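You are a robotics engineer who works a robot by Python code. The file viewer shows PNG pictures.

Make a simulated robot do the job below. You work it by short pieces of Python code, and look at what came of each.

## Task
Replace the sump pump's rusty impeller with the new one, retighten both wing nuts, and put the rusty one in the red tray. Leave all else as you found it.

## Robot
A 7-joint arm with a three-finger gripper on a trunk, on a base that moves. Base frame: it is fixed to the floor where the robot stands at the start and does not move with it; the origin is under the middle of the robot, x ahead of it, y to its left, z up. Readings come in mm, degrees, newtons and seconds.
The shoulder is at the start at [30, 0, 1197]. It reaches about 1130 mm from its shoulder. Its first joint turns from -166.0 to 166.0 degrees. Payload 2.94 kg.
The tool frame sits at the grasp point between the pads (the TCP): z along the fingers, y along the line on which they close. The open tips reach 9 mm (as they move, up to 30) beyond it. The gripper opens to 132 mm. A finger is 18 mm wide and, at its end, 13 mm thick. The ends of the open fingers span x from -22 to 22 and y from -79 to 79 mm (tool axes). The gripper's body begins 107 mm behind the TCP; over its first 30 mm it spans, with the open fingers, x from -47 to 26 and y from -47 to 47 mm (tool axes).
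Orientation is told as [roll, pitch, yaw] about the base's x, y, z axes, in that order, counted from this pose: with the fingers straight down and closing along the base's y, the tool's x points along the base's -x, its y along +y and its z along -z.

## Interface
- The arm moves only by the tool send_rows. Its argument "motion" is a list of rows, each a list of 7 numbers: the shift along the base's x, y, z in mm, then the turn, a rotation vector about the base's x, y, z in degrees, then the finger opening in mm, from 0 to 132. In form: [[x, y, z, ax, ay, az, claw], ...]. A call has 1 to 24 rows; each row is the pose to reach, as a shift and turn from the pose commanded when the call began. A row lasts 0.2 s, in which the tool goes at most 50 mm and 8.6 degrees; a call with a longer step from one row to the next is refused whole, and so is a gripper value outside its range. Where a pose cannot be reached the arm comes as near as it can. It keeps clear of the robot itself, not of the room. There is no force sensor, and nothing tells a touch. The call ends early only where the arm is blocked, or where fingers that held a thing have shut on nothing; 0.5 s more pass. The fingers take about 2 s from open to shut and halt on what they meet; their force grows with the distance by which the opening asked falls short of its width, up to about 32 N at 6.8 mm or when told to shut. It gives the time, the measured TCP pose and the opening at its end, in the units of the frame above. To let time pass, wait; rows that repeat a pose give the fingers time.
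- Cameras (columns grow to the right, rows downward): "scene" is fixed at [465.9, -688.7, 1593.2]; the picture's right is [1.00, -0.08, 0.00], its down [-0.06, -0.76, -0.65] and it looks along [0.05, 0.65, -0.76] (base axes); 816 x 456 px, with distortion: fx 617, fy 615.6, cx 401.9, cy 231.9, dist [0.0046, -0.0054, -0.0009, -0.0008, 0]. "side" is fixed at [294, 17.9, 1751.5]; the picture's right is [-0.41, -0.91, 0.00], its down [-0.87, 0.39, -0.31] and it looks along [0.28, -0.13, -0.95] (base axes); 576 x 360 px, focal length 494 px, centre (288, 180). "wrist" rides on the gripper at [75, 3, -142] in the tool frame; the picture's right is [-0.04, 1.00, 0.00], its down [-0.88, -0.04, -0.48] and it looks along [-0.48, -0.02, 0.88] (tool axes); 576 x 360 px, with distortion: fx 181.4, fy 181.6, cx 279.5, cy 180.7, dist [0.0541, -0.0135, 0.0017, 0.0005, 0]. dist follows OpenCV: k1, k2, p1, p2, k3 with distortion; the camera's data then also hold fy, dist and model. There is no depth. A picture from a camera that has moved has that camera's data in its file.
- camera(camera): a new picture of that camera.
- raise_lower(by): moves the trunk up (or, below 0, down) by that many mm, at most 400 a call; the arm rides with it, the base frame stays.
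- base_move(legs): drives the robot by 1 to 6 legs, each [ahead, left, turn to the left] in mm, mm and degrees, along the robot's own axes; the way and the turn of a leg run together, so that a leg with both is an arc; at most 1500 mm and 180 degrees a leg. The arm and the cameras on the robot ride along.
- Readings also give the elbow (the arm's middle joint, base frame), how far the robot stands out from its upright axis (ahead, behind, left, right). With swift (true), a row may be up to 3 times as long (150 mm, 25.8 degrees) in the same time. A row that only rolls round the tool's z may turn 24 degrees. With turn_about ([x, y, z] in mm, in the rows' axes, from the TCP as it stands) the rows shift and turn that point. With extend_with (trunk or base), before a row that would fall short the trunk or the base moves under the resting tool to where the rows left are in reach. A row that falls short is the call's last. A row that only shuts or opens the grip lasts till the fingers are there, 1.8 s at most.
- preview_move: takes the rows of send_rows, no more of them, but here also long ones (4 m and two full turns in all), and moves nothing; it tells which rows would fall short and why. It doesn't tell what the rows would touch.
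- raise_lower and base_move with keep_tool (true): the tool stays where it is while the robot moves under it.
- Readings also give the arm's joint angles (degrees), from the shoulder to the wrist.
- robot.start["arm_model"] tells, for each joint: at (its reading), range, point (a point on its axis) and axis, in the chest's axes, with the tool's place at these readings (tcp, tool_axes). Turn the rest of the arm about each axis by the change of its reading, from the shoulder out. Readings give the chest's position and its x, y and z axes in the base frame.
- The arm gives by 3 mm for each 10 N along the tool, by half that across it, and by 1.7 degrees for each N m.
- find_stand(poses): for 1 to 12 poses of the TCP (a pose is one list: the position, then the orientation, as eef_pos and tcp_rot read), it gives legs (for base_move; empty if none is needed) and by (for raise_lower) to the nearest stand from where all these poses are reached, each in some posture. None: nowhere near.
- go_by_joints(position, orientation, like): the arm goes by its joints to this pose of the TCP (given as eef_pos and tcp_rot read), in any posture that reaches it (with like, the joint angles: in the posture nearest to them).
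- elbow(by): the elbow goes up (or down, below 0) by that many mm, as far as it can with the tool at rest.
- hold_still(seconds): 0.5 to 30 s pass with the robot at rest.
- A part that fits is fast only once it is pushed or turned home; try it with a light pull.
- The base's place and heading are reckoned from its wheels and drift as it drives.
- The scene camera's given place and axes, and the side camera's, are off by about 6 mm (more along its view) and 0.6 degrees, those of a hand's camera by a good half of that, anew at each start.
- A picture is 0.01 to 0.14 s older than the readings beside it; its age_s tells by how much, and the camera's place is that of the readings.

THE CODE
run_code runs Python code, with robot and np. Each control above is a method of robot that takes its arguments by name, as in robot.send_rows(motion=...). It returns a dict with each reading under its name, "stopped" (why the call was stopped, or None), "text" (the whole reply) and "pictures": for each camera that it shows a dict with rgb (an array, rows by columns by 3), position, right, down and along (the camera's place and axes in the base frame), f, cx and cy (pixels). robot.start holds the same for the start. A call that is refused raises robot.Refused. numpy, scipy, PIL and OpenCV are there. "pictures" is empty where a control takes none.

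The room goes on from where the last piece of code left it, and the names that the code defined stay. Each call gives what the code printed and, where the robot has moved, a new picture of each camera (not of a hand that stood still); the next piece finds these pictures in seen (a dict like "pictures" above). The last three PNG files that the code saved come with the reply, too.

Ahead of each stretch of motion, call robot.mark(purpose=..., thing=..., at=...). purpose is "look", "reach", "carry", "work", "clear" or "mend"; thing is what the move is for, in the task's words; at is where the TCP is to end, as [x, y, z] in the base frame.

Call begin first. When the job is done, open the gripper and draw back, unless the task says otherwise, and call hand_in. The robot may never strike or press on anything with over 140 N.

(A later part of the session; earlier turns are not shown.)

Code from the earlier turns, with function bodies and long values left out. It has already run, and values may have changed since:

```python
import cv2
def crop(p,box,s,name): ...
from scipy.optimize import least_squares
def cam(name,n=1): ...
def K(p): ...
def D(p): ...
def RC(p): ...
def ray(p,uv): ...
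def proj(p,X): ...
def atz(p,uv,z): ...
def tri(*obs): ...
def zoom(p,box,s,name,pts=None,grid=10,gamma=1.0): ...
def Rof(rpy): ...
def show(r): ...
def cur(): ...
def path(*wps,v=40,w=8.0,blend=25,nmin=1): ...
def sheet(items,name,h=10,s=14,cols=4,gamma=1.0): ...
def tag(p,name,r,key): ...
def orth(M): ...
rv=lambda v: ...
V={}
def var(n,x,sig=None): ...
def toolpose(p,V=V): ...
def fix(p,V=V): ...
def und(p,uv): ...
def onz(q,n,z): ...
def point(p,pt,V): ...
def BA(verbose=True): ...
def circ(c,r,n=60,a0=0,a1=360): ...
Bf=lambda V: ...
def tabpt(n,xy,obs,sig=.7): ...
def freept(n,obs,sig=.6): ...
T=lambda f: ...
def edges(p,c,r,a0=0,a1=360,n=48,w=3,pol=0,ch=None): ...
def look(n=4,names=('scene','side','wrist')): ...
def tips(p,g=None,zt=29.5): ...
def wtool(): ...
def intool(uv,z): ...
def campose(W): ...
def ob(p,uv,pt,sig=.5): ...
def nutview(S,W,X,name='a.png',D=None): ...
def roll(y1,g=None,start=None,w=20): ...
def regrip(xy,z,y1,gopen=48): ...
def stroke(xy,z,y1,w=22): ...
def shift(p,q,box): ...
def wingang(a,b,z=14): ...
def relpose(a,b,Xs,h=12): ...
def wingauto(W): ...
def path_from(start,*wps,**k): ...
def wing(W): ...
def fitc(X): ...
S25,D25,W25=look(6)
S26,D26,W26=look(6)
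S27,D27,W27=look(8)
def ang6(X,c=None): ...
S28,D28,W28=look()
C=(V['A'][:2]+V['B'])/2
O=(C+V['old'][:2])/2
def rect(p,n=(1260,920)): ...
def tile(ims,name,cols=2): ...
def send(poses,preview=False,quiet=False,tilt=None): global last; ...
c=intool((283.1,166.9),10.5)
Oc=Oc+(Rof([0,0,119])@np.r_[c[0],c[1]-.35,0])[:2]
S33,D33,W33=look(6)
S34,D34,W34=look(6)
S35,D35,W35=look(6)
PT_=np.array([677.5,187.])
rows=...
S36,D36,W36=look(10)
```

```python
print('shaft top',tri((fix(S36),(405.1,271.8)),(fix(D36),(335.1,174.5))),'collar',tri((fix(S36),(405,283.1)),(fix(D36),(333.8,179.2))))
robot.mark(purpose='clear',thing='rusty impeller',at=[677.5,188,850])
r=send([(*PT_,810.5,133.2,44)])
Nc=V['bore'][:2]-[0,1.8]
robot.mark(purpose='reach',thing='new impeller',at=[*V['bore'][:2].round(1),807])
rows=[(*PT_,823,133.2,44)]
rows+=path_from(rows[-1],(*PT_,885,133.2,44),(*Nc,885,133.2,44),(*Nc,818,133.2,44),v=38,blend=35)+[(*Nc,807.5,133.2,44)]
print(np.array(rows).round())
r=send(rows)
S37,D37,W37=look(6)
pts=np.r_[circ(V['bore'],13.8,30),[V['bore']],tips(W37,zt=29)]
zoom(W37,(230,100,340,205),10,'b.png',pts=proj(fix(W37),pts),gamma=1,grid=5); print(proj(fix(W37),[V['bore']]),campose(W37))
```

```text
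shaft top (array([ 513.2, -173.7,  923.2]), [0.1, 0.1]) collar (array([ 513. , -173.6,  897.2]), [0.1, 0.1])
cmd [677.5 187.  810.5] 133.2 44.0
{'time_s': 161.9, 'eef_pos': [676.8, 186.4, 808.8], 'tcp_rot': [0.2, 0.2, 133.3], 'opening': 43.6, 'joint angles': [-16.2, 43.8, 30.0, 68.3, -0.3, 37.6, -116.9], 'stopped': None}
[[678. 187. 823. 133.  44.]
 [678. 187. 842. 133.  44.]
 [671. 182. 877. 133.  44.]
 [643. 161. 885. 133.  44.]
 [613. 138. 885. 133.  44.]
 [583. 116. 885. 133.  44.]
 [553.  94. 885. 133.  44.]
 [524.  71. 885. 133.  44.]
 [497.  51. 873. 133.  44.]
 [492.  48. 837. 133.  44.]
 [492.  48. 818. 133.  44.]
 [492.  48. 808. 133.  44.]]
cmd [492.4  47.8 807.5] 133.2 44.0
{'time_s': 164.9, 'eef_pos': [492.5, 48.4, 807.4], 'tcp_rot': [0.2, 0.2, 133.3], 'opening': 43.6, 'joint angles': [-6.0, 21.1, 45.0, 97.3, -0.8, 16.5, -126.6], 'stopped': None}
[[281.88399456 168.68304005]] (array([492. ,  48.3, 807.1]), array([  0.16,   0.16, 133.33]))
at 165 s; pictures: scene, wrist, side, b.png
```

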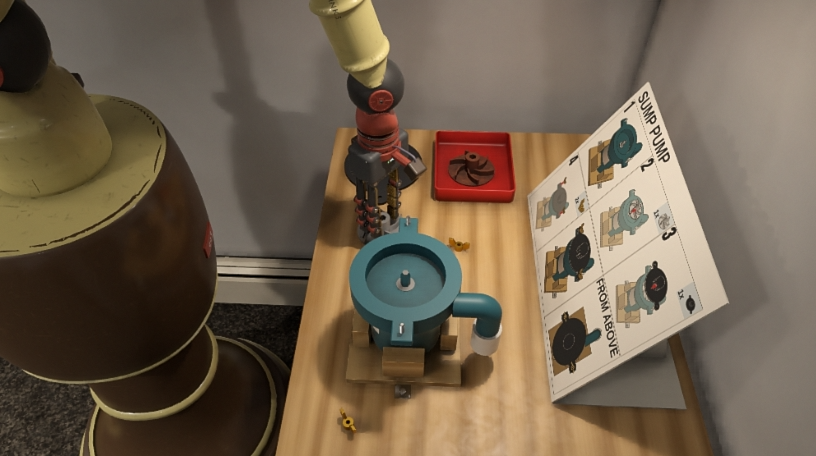

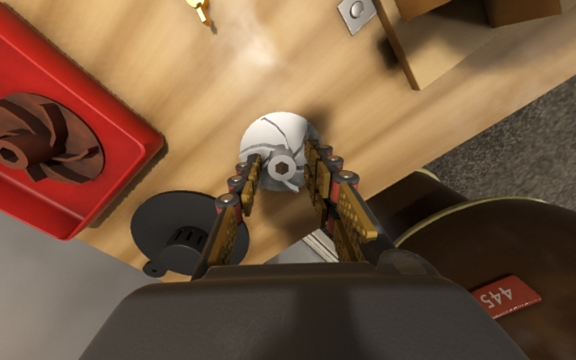

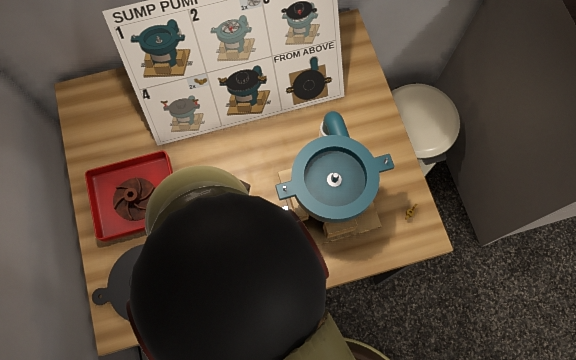

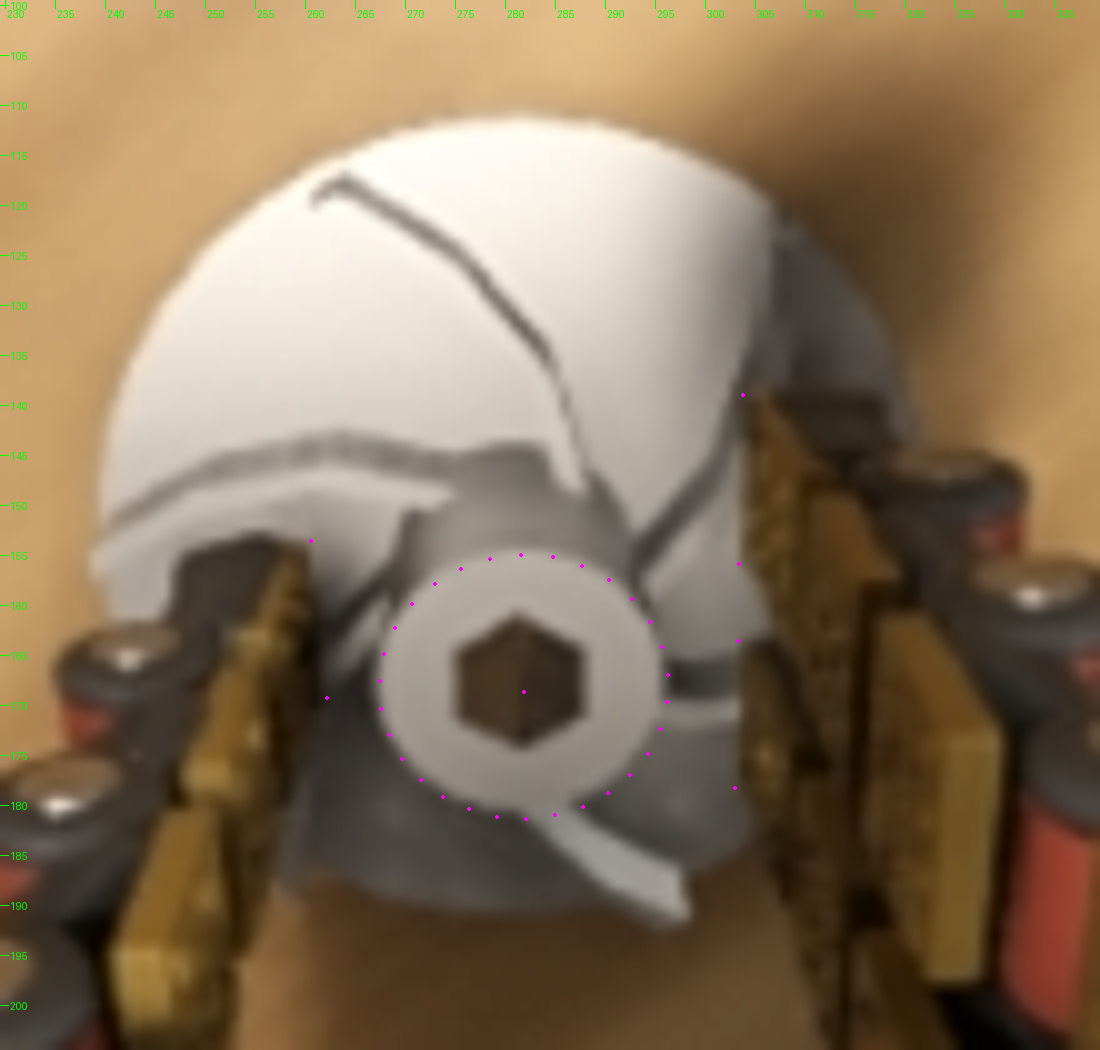

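```python
c=intool((281.5,167.8),11); print(c); Nc=Nc+(Rof([0,0,133.2])@np.r_[c[0],c[1]-.35,0])[:2]
r=send([(*Nc,807.5,133.2,36),(*Nc,807.5,133.2,0)])
S38,D38,W38=look(4)
assert 22<r['opening']<27
def tiltfix(rp,yaw): return -(rv([0,0,yaw])@np.r_[rp,0])[:2]
robot.mark(purpose='carry',thing='new impeller',at=[513.1,-173.7,944])
rows=[(*Nc,816,133.2,0)]
rows+=path_from(rows[-1],(*Nc,1022,126,0),(*Oc,1022,113,0),(*Oc,985,113,0),v=38,blend=45)+[(*Oc,977,113,0)]
print(np.array(rows).round())
r=send(rows,tilt=tiltfix([.08,.14],113))
S39,D39,W39=look(6)
tile([zoom(W39,(210,80,360,220),4.4,'/tmp/t.jpg',gamma=.8),zoom(S39,(358,225,452,312),7,'/tmp/t.jpg',gamma=.7,grid=5),zoom(W35,(210,80,360,220),4.4,'/tmp/t.jpg',gamma=.6),zoom(S35,(358,225,452,312),7,'/tmp/t.jpg',gamma=.7,grid=5)],'a.png'); print(campose(W39))
q=fix(W35)
XO=[V['A'],atz(q,(325,44),921),atz(q,(348,59),921),atz(q,(309,76),921),atz(q,(334,91),921),V['nA'],np.r_[V['c2'],V['ztab']],atz(q,(206,180),770),atz(q,(146,202),795),atz(q,(131,252),795),atz(q,(229,97),915),atz(q,(249,78),915),atz(q,(195,50),890),V['s2']]
print(relpose(W35,W39,XO,h=9))
zoom(W39,(230,100,340,205),10,'b.png',gamma=.8,grid=5)
```

```text
[ 0.18528923 -1.11268963 11.        ]
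cmd [493.6  48.6 807.5] 133.2 0.0
{'time_s': 166.2, 'eef_pos': [493.1, 49.7, 806.4], 'tcp_rot': [-0.1, 0.2, 133.2], 'opening': 24.4, 'joint angles': [-6.0, 20.9, 45.0, 97.4, -0.1, 16.1, -127.2], 'stopped': None}
[[ 4.940e+02  4.900e+01  8.160e+02  1.330e+02  0.000e+00]
 [ 4.940e+02  4.900e+01  8.340e+02  1.330e+02  0.000e+00]
 [ 4.940e+02  4.900e+01  8.710e+02  1.310e+02  0.000e+00]
 [ 4.940e+02  4.900e+01  9.080e+02  1.300e+02  0.000e+00]
 [ 4.940e+02  4.900e+01  9.440e+02  1.290e+02  0.000e+00]
 [ 4.940e+02  4.800e+01  9.810e+02  1.270e+02  0.000e+00]
 [ 4.950e+02  3.400e+01  1.013e+03  1.250e+02  0.000e+00]
 [ 4.980e+02 -1.000e+00  1.022e+03  1.230e+02  0.000e+00]
 [ 5.010e+02 -3.700e+01  1.022e+03  1.210e+02  0.000e+00]
 [ 5.050e+02 -7.400e+01  1.022e+03  1.190e+02  0.000e+00]
 [ 5.080e+02 -1.100e+02  1.022e+03  1.170e+02  0.000e+00]
 [ 5.110e+02 -1.470e+02  1.021e+03  1.150e+02  0.000e+00]
 [ 5.140e+02 -1.750e+02  1.003e+03  1.130e+02  0.000e+00]
 [ 5.140e+02 -1.750e+02  9.850e+02  1.130e+02  0.000e+00]
 [ 5.140e+02 -1.750e+02  9.770e+02  1.130e+02  0.000e+00]]
cmd [ 513.6 -174.8  977. ] 113.0 0.0
{'time_s': 170.2, 'eef_pos': [513.0, -174.3, 976.4], 'tcp_rot': [0.1, 0.1, 113.1], 'opening': 24.4, 'joint angles': [19.9, 9.9, 34.2, 98.6, 0.0, 36.8, -133.0], 'stopped': None}
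(array([ 511.7, -172.3,  976.5]), array([-4.0000e-02,  1.9000e-01,  1.1318e+02]))
(array([-0.54, -1.26, -0.45, -0.12,  0.01,  0.09]), 13, np.float64(0.08))
at 170 s; pictures: scene, wrist, side, a.png, b.png
```

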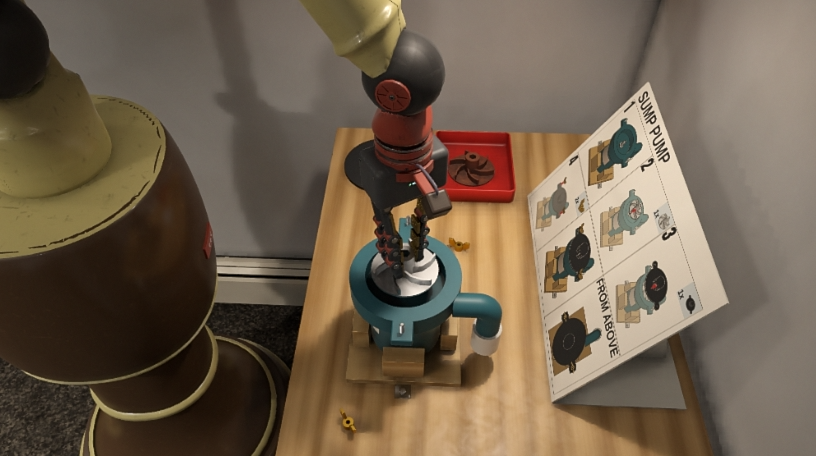

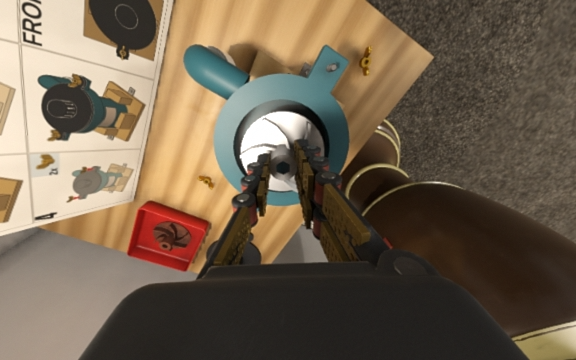

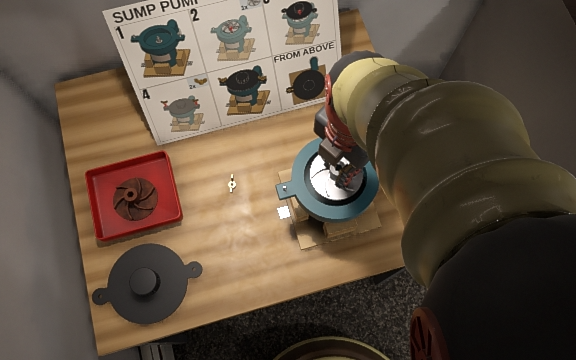

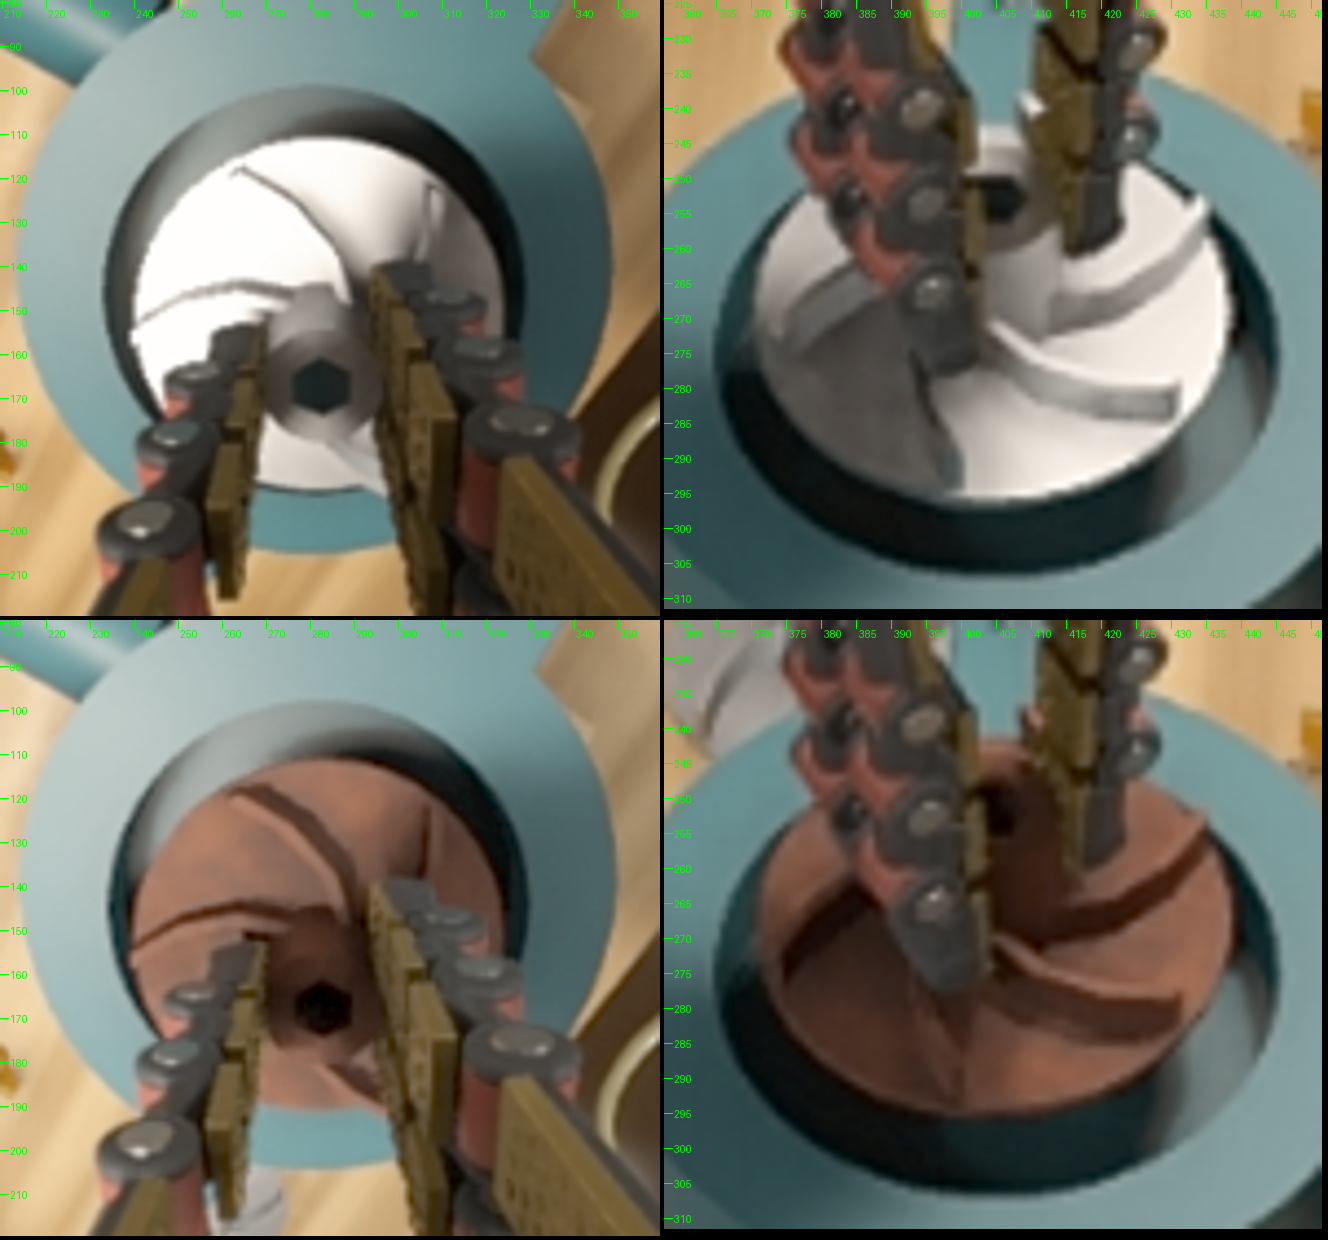

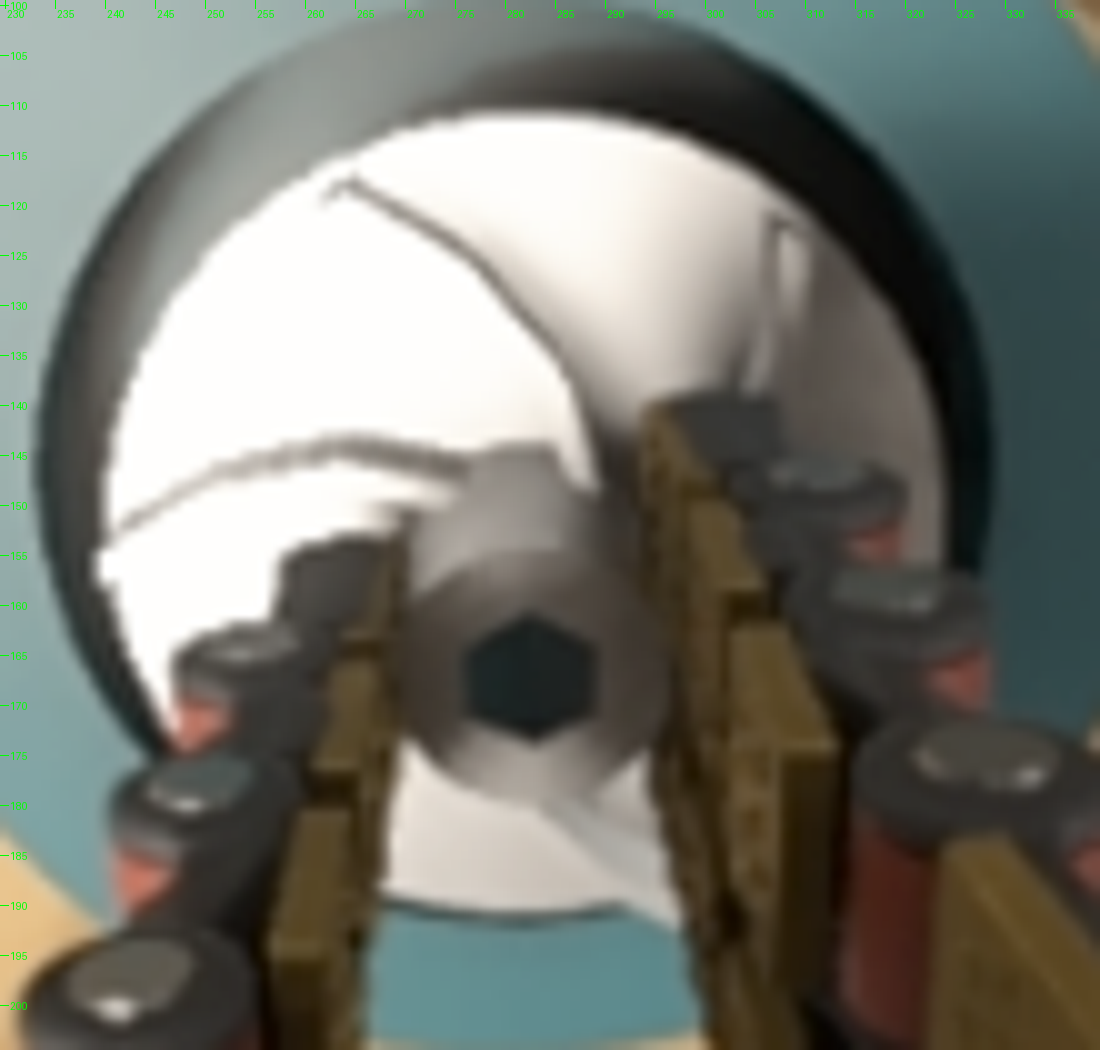

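```python
def rimc(W,zt):
    out=[]
    for rad,segs in ((55.3,[(-100,55),(155,195)]),(77.3,[(-100,-70),(10,50),(170,190)])):
        P_=[]
        for a0,a1 in segs:
            b=W['cmd'][3]+180
            P_+=list(edges(W,np.array([*O,921.3]),rad,b+a0+25*(a0<100),b+a1+25*(a0<100),n=20,w=2.5))
        X=np.array([intool(u,zt) for u in P_]); c,r_=fitc(X)
        for it in range(3):
            e=np.abs(np.linalg.norm(X[:,:2]-c,axis=1)-r_); X=X[e<max(.3,np.percentile(e,85))]; c,r_=fitc(X)
        out.append((c.round(2),round(r_,2)))
    return out
for W in (W33,W34,W35,W39): print(W['tp'],rimc(W,W['tp'][2]-921.3))
print(intool((282.7,167.4),11),intool((283,167.9),10.5))
```

```text
[ 513.7 -173.8  943.4] [(array([0.86, 0.12]), np.float64(55.03)), (array([ 0.98, -0.15]), np.float64(76.69))]
[ 513.7 -173.5  949.6] [(array([ 1.02, -0.12]), np.float64(55.16)), (array([ 0.93, -0.34]), np.float64(77.06))]
[ 514.2 -173.1  977. ] [(array([1.92, 0.12]), np.float64(54.95)), (array([1.84, 0.15]), np.float64(77.0))]
[ 513.  -174.3  976.4] [(array([ 1.61, -1.1 ]), np.float64(54.57)), (array([ 0.85, -1.14]), np.float64(77.16))]
[ 0.54797648  0.04382671 11.        ] [ 0.24254104  0.30787176 10.5       ]
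at 170 s; pictures: none, as the robot has not moved
```

```python
Oc2=Oc+[.6,.4]
robot.mark(purpose='work',thing='new impeller',at=[513.1,-173.7,944])
r=send([(*Oc2,z,112.5,0) for z in (973.5,970,966.5,962)])
S40,D40,W40=look(4); print(rimc(W40,W40['tp'][2]-921.3),shift(W39,W40,(272,155,294,180)))
if r['eef_pos'][2]<964.5:
    r=send([(*Oc2,z,112.5,0) for z in (956,950,945,941,938.5)])
    S41,D41,W41=look(6)
    tile([zoom(w,(230,100,340,205),6,'/tmp/t.jpg',gamma=.7) for w in (W41,W33)]+[zoom(s,(368,240,442,312),9,'/tmp/t.jpg',gamma=.7,grid=5) for s in (S41,S27)],'a.png')
```

```text
cmd [ 514.2 -174.4  962. ] 112.5 0.0
{'time_s': 171.4, 'eef_pos': [512.7, -174.4, 962.0], 'tcp_rot': [0.1, 0.1, 112.7], 'opening': 24.4, 'joint angles': [19.8, 11.3, 35.0, 98.1, -0.2, 35.3, -132.3], 'stopped': None}
[(array([0.45, 0.29]), np.float64(55.51)), (array([0.54, 0.11]), np.float64(77.57))] (array([ 0.05, -0.31]), 0.986)
cmd [ 514.2 -174.4  938.5] 112.5 0.0
{'time_s': 172.6, 'eef_pos': [513.9, -174.1, 945.0], 'tcp_rot': [0.2, 0.2, 112.7], 'opening': 24.4, 'joint angles': [19.7, 13.1, 35.7, 97.2, -0.2, 33.8, -132.1], 'stopped': None}
at 173 s; pictures: scene, wrist, side, a.png
```

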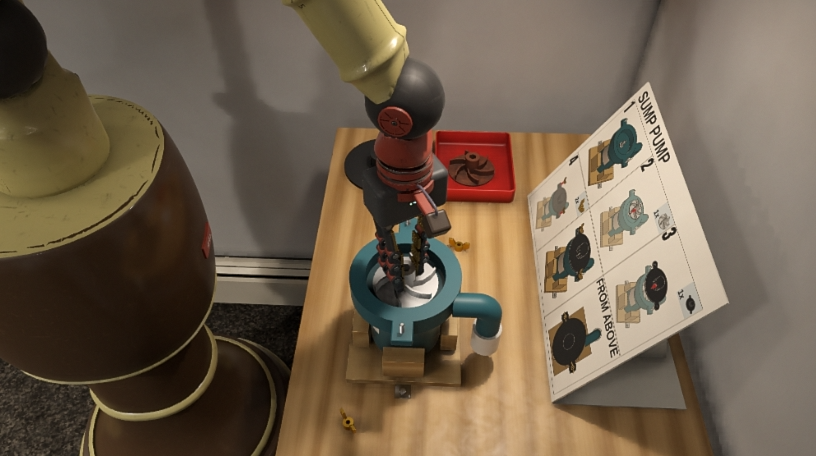

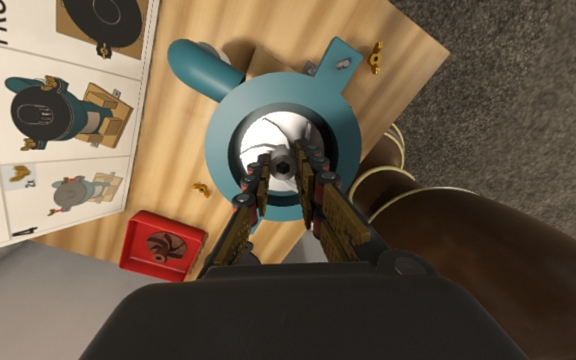

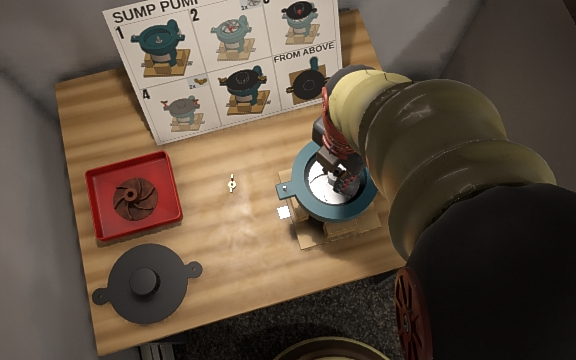

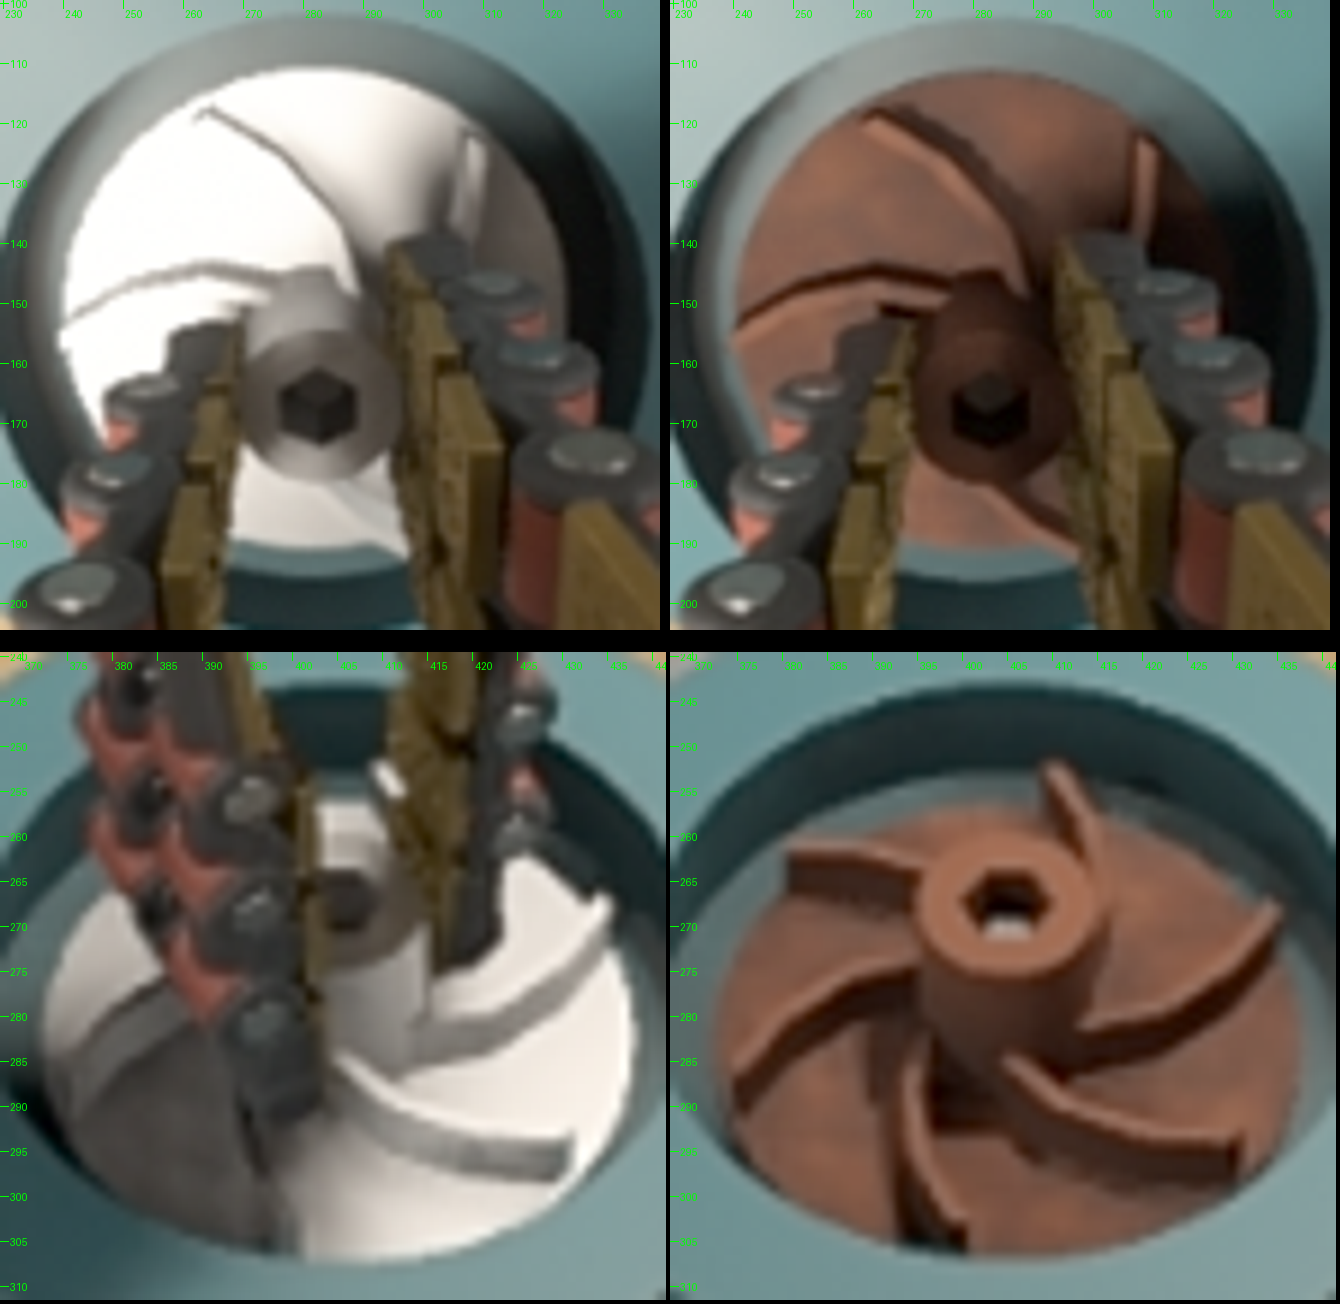

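```python
r=send([(*Oc2,z,112.5,0) for z in (943.5,947.5)])
S42,D42,W42=look(6)
q=fix(W41)
XO2=[V['A'],V['nA'],np.r_[V['c2'],V['ztab']],V['s2']]+XO[1:5]+XO[7:13]
print(relpose(W41,W42,XO2,h=9),shift(S41,S42,(408,275,440,310)),shift(W41,W42,(272,155,294,180)))
```

```text
cmd [ 514.2 -174.4  947.5] 112.5 0.0
{'time_s': 173.2, 'eef_pos': [514.1, -174.2, 945.1], 'tcp_rot': [0.2, 0.1, 112.7], 'opening': 24.4, 'joint angles': [19.7, 12.7, 35.7, 97.5, -0.3, 33.8, -132.1], 'stopped': None}
(array([ 0.18, -0.04,  0.18, -0.01,  0.06,  0.01]), 14, np.float64(0.1)) (array([0.19, 0.04]), 0.996) (array([ 0.05, -0.11]), 0.995)
at 173 s; pictures: scene, wrist, side
```

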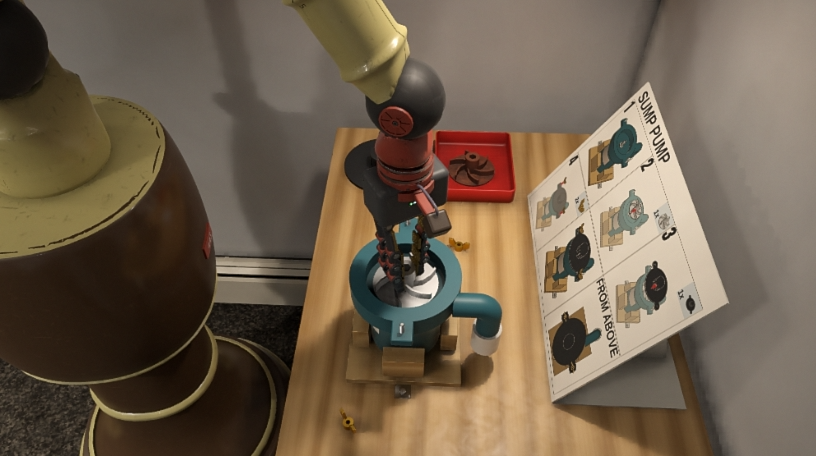

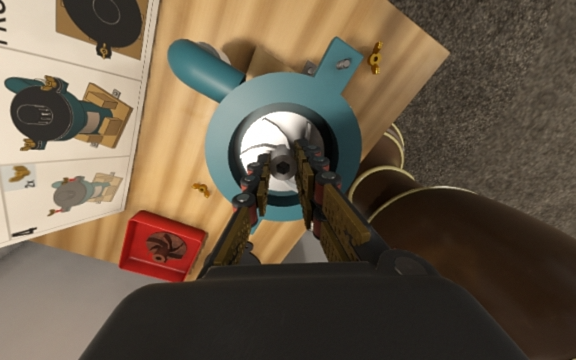

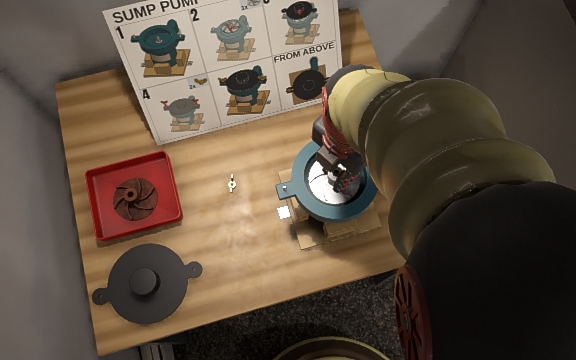

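```python
robot.mark(purpose='clear',thing='new impeller',at=[513.1,-173.7,990])
r=send([(*Oc2,947.5,112.5,44)])
S43,D43,W43=look(4); print('spring',relpose(W42,W43,XO2,h=9))
PC2=np.array([505.2,222.7])
robot.mark(purpose='reach',thing='pump cover',at=[505,223.7,802])
rows=[(*Oc2,958,112.5,44)]
rows+=path_from(rows[-1],(*Oc2,1015,112.5,48),(509,20,1012,130,64),(*PC2,890,146,70),(*PC2,813,146,70),v=44,blend=40)+[(*PC2,802,146,70)]
np.set_printoptions(suppress=True); print(np.array(rows).round())
r=send(rows)
S44,D44,W44=look(8)
tile([zoom(w,(190,65,400,225),3.2,'/tmp/t.jpg',gamma=.7) for w in (W44,W28)]+[zoom(s,(368,245,442,312),8,'/tmp/t.jpg',gamma=.7,grid=5) for s in (S44,S27)],'a.png')
print('knob',shift(W28,W44,(252,128,314,198)),'ear',shift(W28,W44,(345,85,395,138)),'ear2',shift(W28,W44,(194,150,216,180)))
```

```text
cmd [ 514.2 -174.4  947.5] 112.5 44.0
{'time_s': 174.7, 'eef_pos': [513.9, -171.9, 945.4], 'tcp_rot': [-0.3, -0.2, 112.4], 'opening': 43.7, 'joint angles': [20.0, 12.5, 35.8, 97.7, 0.7, 33.7, -133.1], 'stopped': None}
spring (array([ 0.41,  1.34,  0.77,  0.44, -0.27, -0.07]), 13, np.float64(0.12))
[[ 514. -174.  958.  112.   44.]
 [ 514. -174.  979.  112.   45.]
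 [ 514. -156. 1012.  114.   49.]
 [ 513. -114. 1014.  118.   53.]
 [ 511.  -72. 1013.  122.   56.]
 [ 510.  -30. 1013.  125.   60.]
 [ 509.   11. 1009.  129.   63.]
 [ 508.   50.  994.  132.   65.]
 [ 508.   86.  972.  135.   66.]
 [ 507.  122.  951.  138.   67.]
 [ 506.  158.  929.  141.   68.]
 [ 506.  193.  907.  144.   69.]
 [ 505.  219.  875.  146.   70.]
 [ 505.  223.  834.  146.   70.]
 [ 505.  223.  813.  146.   70.]
 [ 505.  223.  802.  146.   70.]]
cmd [505.2 222.7 802. ] 146.0 70.0
{'time_s': 179.0, 'eef_pos': [504.9, 223.4, 802.9], 'tcp_rot': [0.1, -0.1, 145.8], 'opening': 69.8, 'joint angles': [-25.1, 27.2, 41.5, 89.3, 0.0, 21.7, -120.7], 'stopped': None}
knob (array([ 0.01, -0.04]), 0.997) ear (array([-0.87, -0.08]), 0.998) ear2 (array([0.52, 0.15]), 0.998)
at 179 s; pictures: scene, wrist, side, a.png
```

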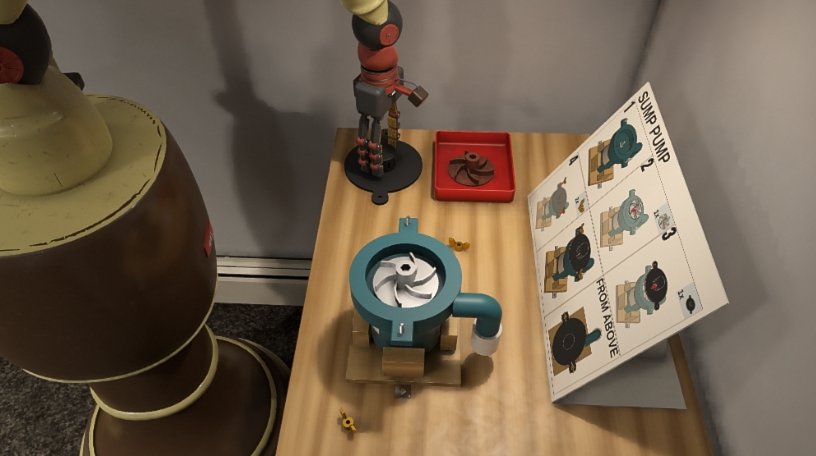

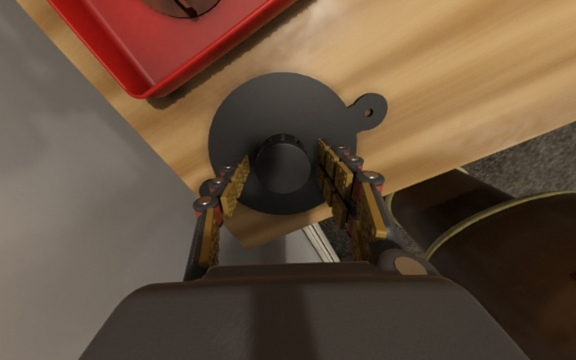

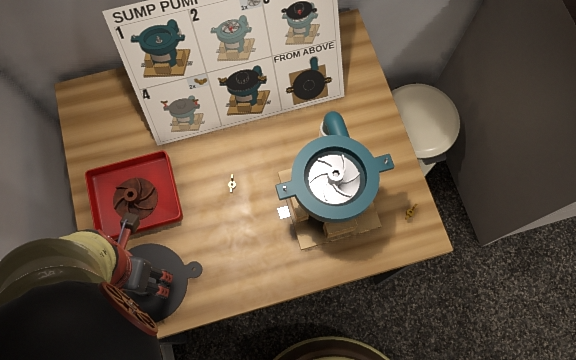

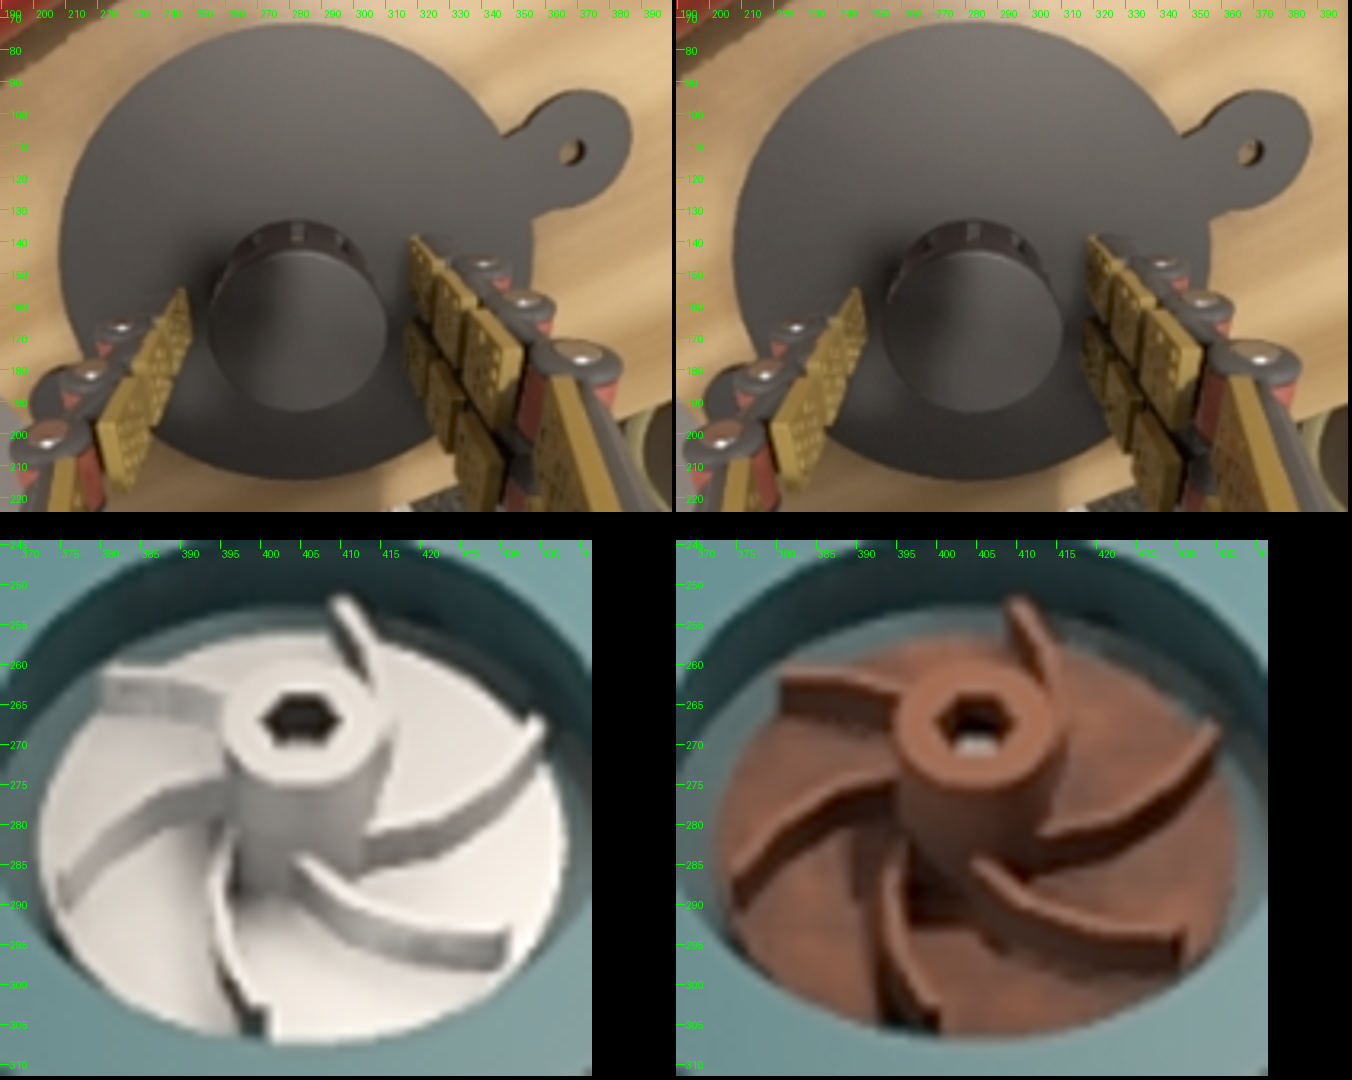

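```python
r=send([(*PC2,801.5,146,0)])
S45,D45,W45=look(6); assert 48<r['opening']<54
print('knob',shift(W27,W45,(256,128,310,198)),'ear',shift(W27,W45,(345,85,395,138)),'ear2',shift(W27,W45,(194,170,222,196)))
Cc=C+[.5,-.5]
robot.mark(purpose='carry',thing='pump cover',at=[*C.round(1),962])
rows=[(*PC2,810,146,0)]
rows+=path_from(rows[-1],(*PC2,930,146,0),(507,130,1010,146,0),(*Cc,1018,146,0),(*Cc,990,146,0),v=40,blend=40)+[(*Cc,983,146,0)]
print(np.array(rows).round())
r=send(rows)
S46,D46,W46=look(8)
tile([zoom(w,(190,65,400,225),3.2,'/tmp/t.jpg',gamma=.7) for w in (W46,W26)]+[zoom(s,(370,295,435,350),10,'/tmp/t.jpg',gamma=.7,grid=5) for s in (S46,S26)],'a.png')
```

```text
cmd [505.2 222.7 801.5] 146.0 0.0
{'time_s': 180.8, 'eef_pos': [504.7, 223.4, 801.9], 'tcp_rot': [-0.4, -0.2, 146.0], 'opening': 50.9, 'joint angles': [-24.9, 27.2, 41.5, 89.2, 1.2, 21.6, -122.2], 'stopped': None}
knob (array([0.07, 0.56]), 0.995) ear (array([-0.19,  0.32]), 0.999) ear2 (array([0.36, 0.57]), 0.999)
[[ 505.  223.  810.  146.    0.]
 [ 505.  223.  830.  146.    0.]
 [ 505.  223.  870.  146.    0.]
 [ 505.  221.  910.  146.    0.]
 [ 506.  203.  945.  146.    0.]
 [ 506.  174.  972.  146.    0.]
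 [ 507.  143.  997.  146.    0.]
 [ 508.  105. 1010.  146.    0.]
 [ 508.   65. 1012.  146.    0.]
 [ 509.   25. 1013.  146.    0.]
 [ 510.  -14. 1014.  146.    0.]
 [ 511.  -54. 1015.  146.    0.]
 [ 512.  -94. 1016.  146.    0.]
 [ 513. -134. 1017.  146.    0.]
 [ 514. -172. 1009.  146.    0.]
 [ 514. -174.  990.  146.    0.]
 [ 514. -174.  983.  146.    0.]]
cmd [ 513.7 -174.3  983. ] 146.0 0.0
{'time_s': 185.3, 'eef_pos': [514.0, -173.8, 982.5], 'tcp_rot': [-0.4, -0.2, 146.0], 'opening': 50.9, 'joint angles': [20.1, 9.7, 34.4, 97.8, 0.6, 38.1, -166.6], 'stopped': None}
at 185 s; pictures: scene, wrist, side, a.png
```

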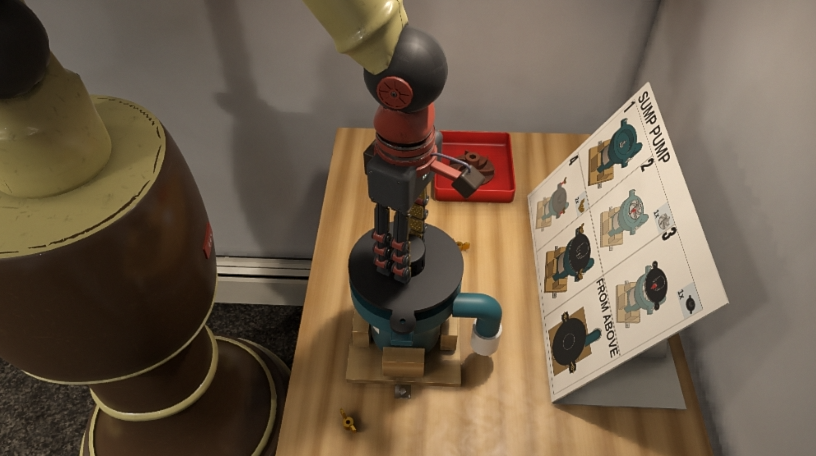

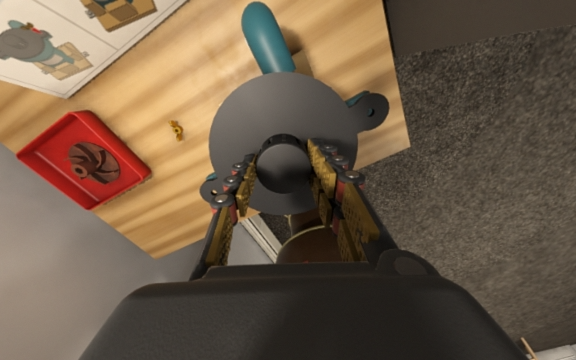

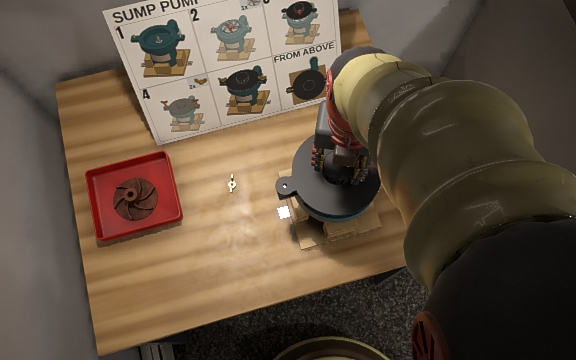

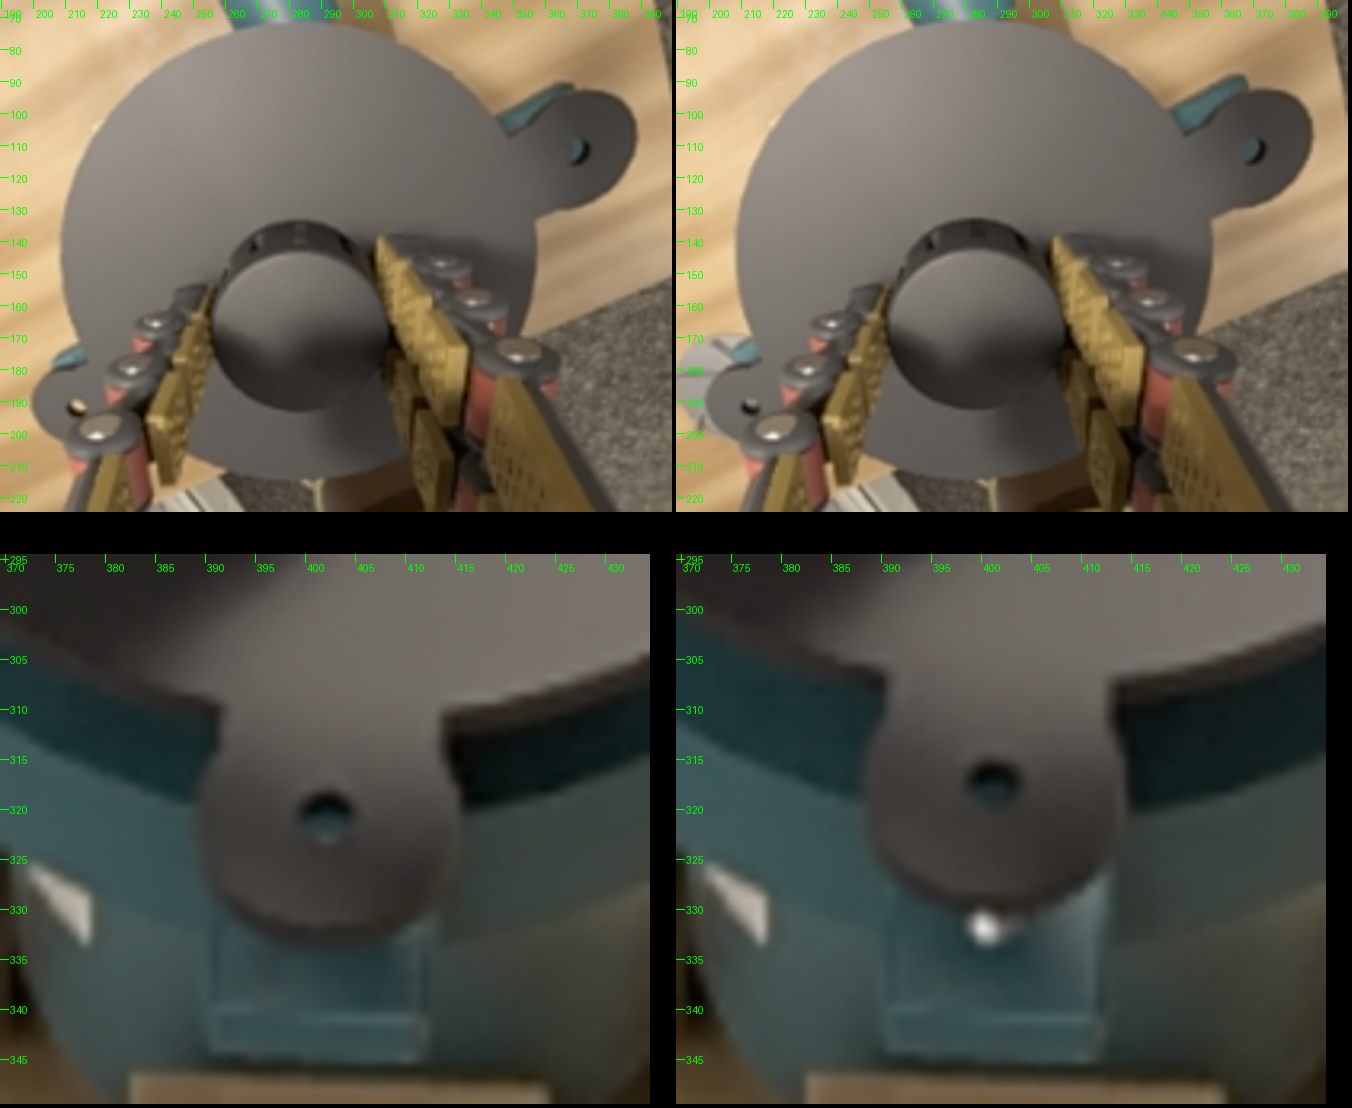

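```python
V_nB=tri((fix(S44),(458.3,244.3)),(fix(D44),(231.8,184.5)))[0]; print(V_nB)
q=fix(W25)
XC=[np.r_[V['c2'],V['ztab']],V['s2'],V_nB,atz(q,(72,113),795),atz(q,(142,178),795),atz(q,(77,214),795),atz(q,(147,263),757),atz(q,(303,50),772),atz(q,(246,30),905),atz(q,(270,15),905),atz(q,(65,55),790),atz(q,(110,17),790)]
def relpose2(a,b,Xs,h=10):
    qa=fix(a); ua=proj(qa,Xs); ug=proj(fix(b),Xs); ub=[]; keep=[]
    A=cv2.cvtColor(a['rgb'],cv2.COLOR_RGB2GRAY).astype(np.float32); B=cv2.cvtColor(b['rgb'],cv2.COLOR_RGB2GRAY).astype(np.float32)
    for i,(u,v) in enumerate(ua):
        try:
            x0,y0=int(u)-h,int(v)-h; t=A[y0:y0+2*h,x0:x0+2*h]; d=ug[i]-ua[i]
            M=np.array([[1,0,x0+d[0]],[0,1,y0+d[1]]],np.float32)
            cc,M=cv2.findTransformECC(t,B,M,cv2.MOTION_TRANSLATION,(3,100,1e-6),None,3)
            w=M@np.r_[ua[i]-[x0,y0],1]
            if cc>.95 and np.abs(w-ug[i]).max()<4: ub.append(w); keep.append(i)
        except Exception as e: pass
    X=np.array(Xs)[keep]; ub=np.array(ub)
    def mk(e):
        p=dict(b); tp,tR=toolpose(b); p['key']=-1; p['tR']=rv(e[3:])@tR; p['tp']=tp+e[:3]; return p
    s=least_squares(lambda e:np.r_[(proj(fix(mk(e)),X)-ub).ravel(),e[:3]*.1/.9,e[3:]*.1/.16],np.zeros(6),loss='soft_l1',f_scale=.15)
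    print('pts',len(keep),np.abs(s.fun).mean().round(2),s.x.round(2)); return mk(s.x)
def holes(W):
    a=np.array([370.0,111.6])+shift(W26,W,(374,92,394,136))[0]; k=shift(W26,W,(256,128,310,198))[0]
    return a,k
hA26=np.array([370.0,111.6]); hB26=np.array([212.9,191.8])
for W in (W25,W26,W46):
    p=W25 if W is W25 else relpose2(W25,W,XC)
    print(holes(W),toolpose(p)[0].round(2))
sheet([(W26,hA26),(W26,hB26),(W46,hA26),(W46,hB26),(S26,(401.3,317.6)),(S46,(402.2,320.8)),(D26,(284.4,185)),(D46,(284.4,185)),(D25,(284.4,187)),(D44,(284.4,187))],'a.png',gamma=.6)
```

```text
[621.7  -4.3 770.5]
(array([370.18, 111.75]), array([-0.02, -0.06])) [ 512.72 -172.89  962.58]
pts 12 0.22 [0.11 0.41 0.91 0.   0.16 0.1 ]
(array([369.98, 111.63]), array([-0.02,  0.01])) [ 512.91 -172.59  987.21]
pts 12 0.2 [-0.14 -0.58 -0.36 -0.05  0.23  0.07]
(array([370.04, 112.08]), array([-0.02,  0.47])) [ 513.86 -174.38  982.14]
at 185 s; pictures: a.png
```

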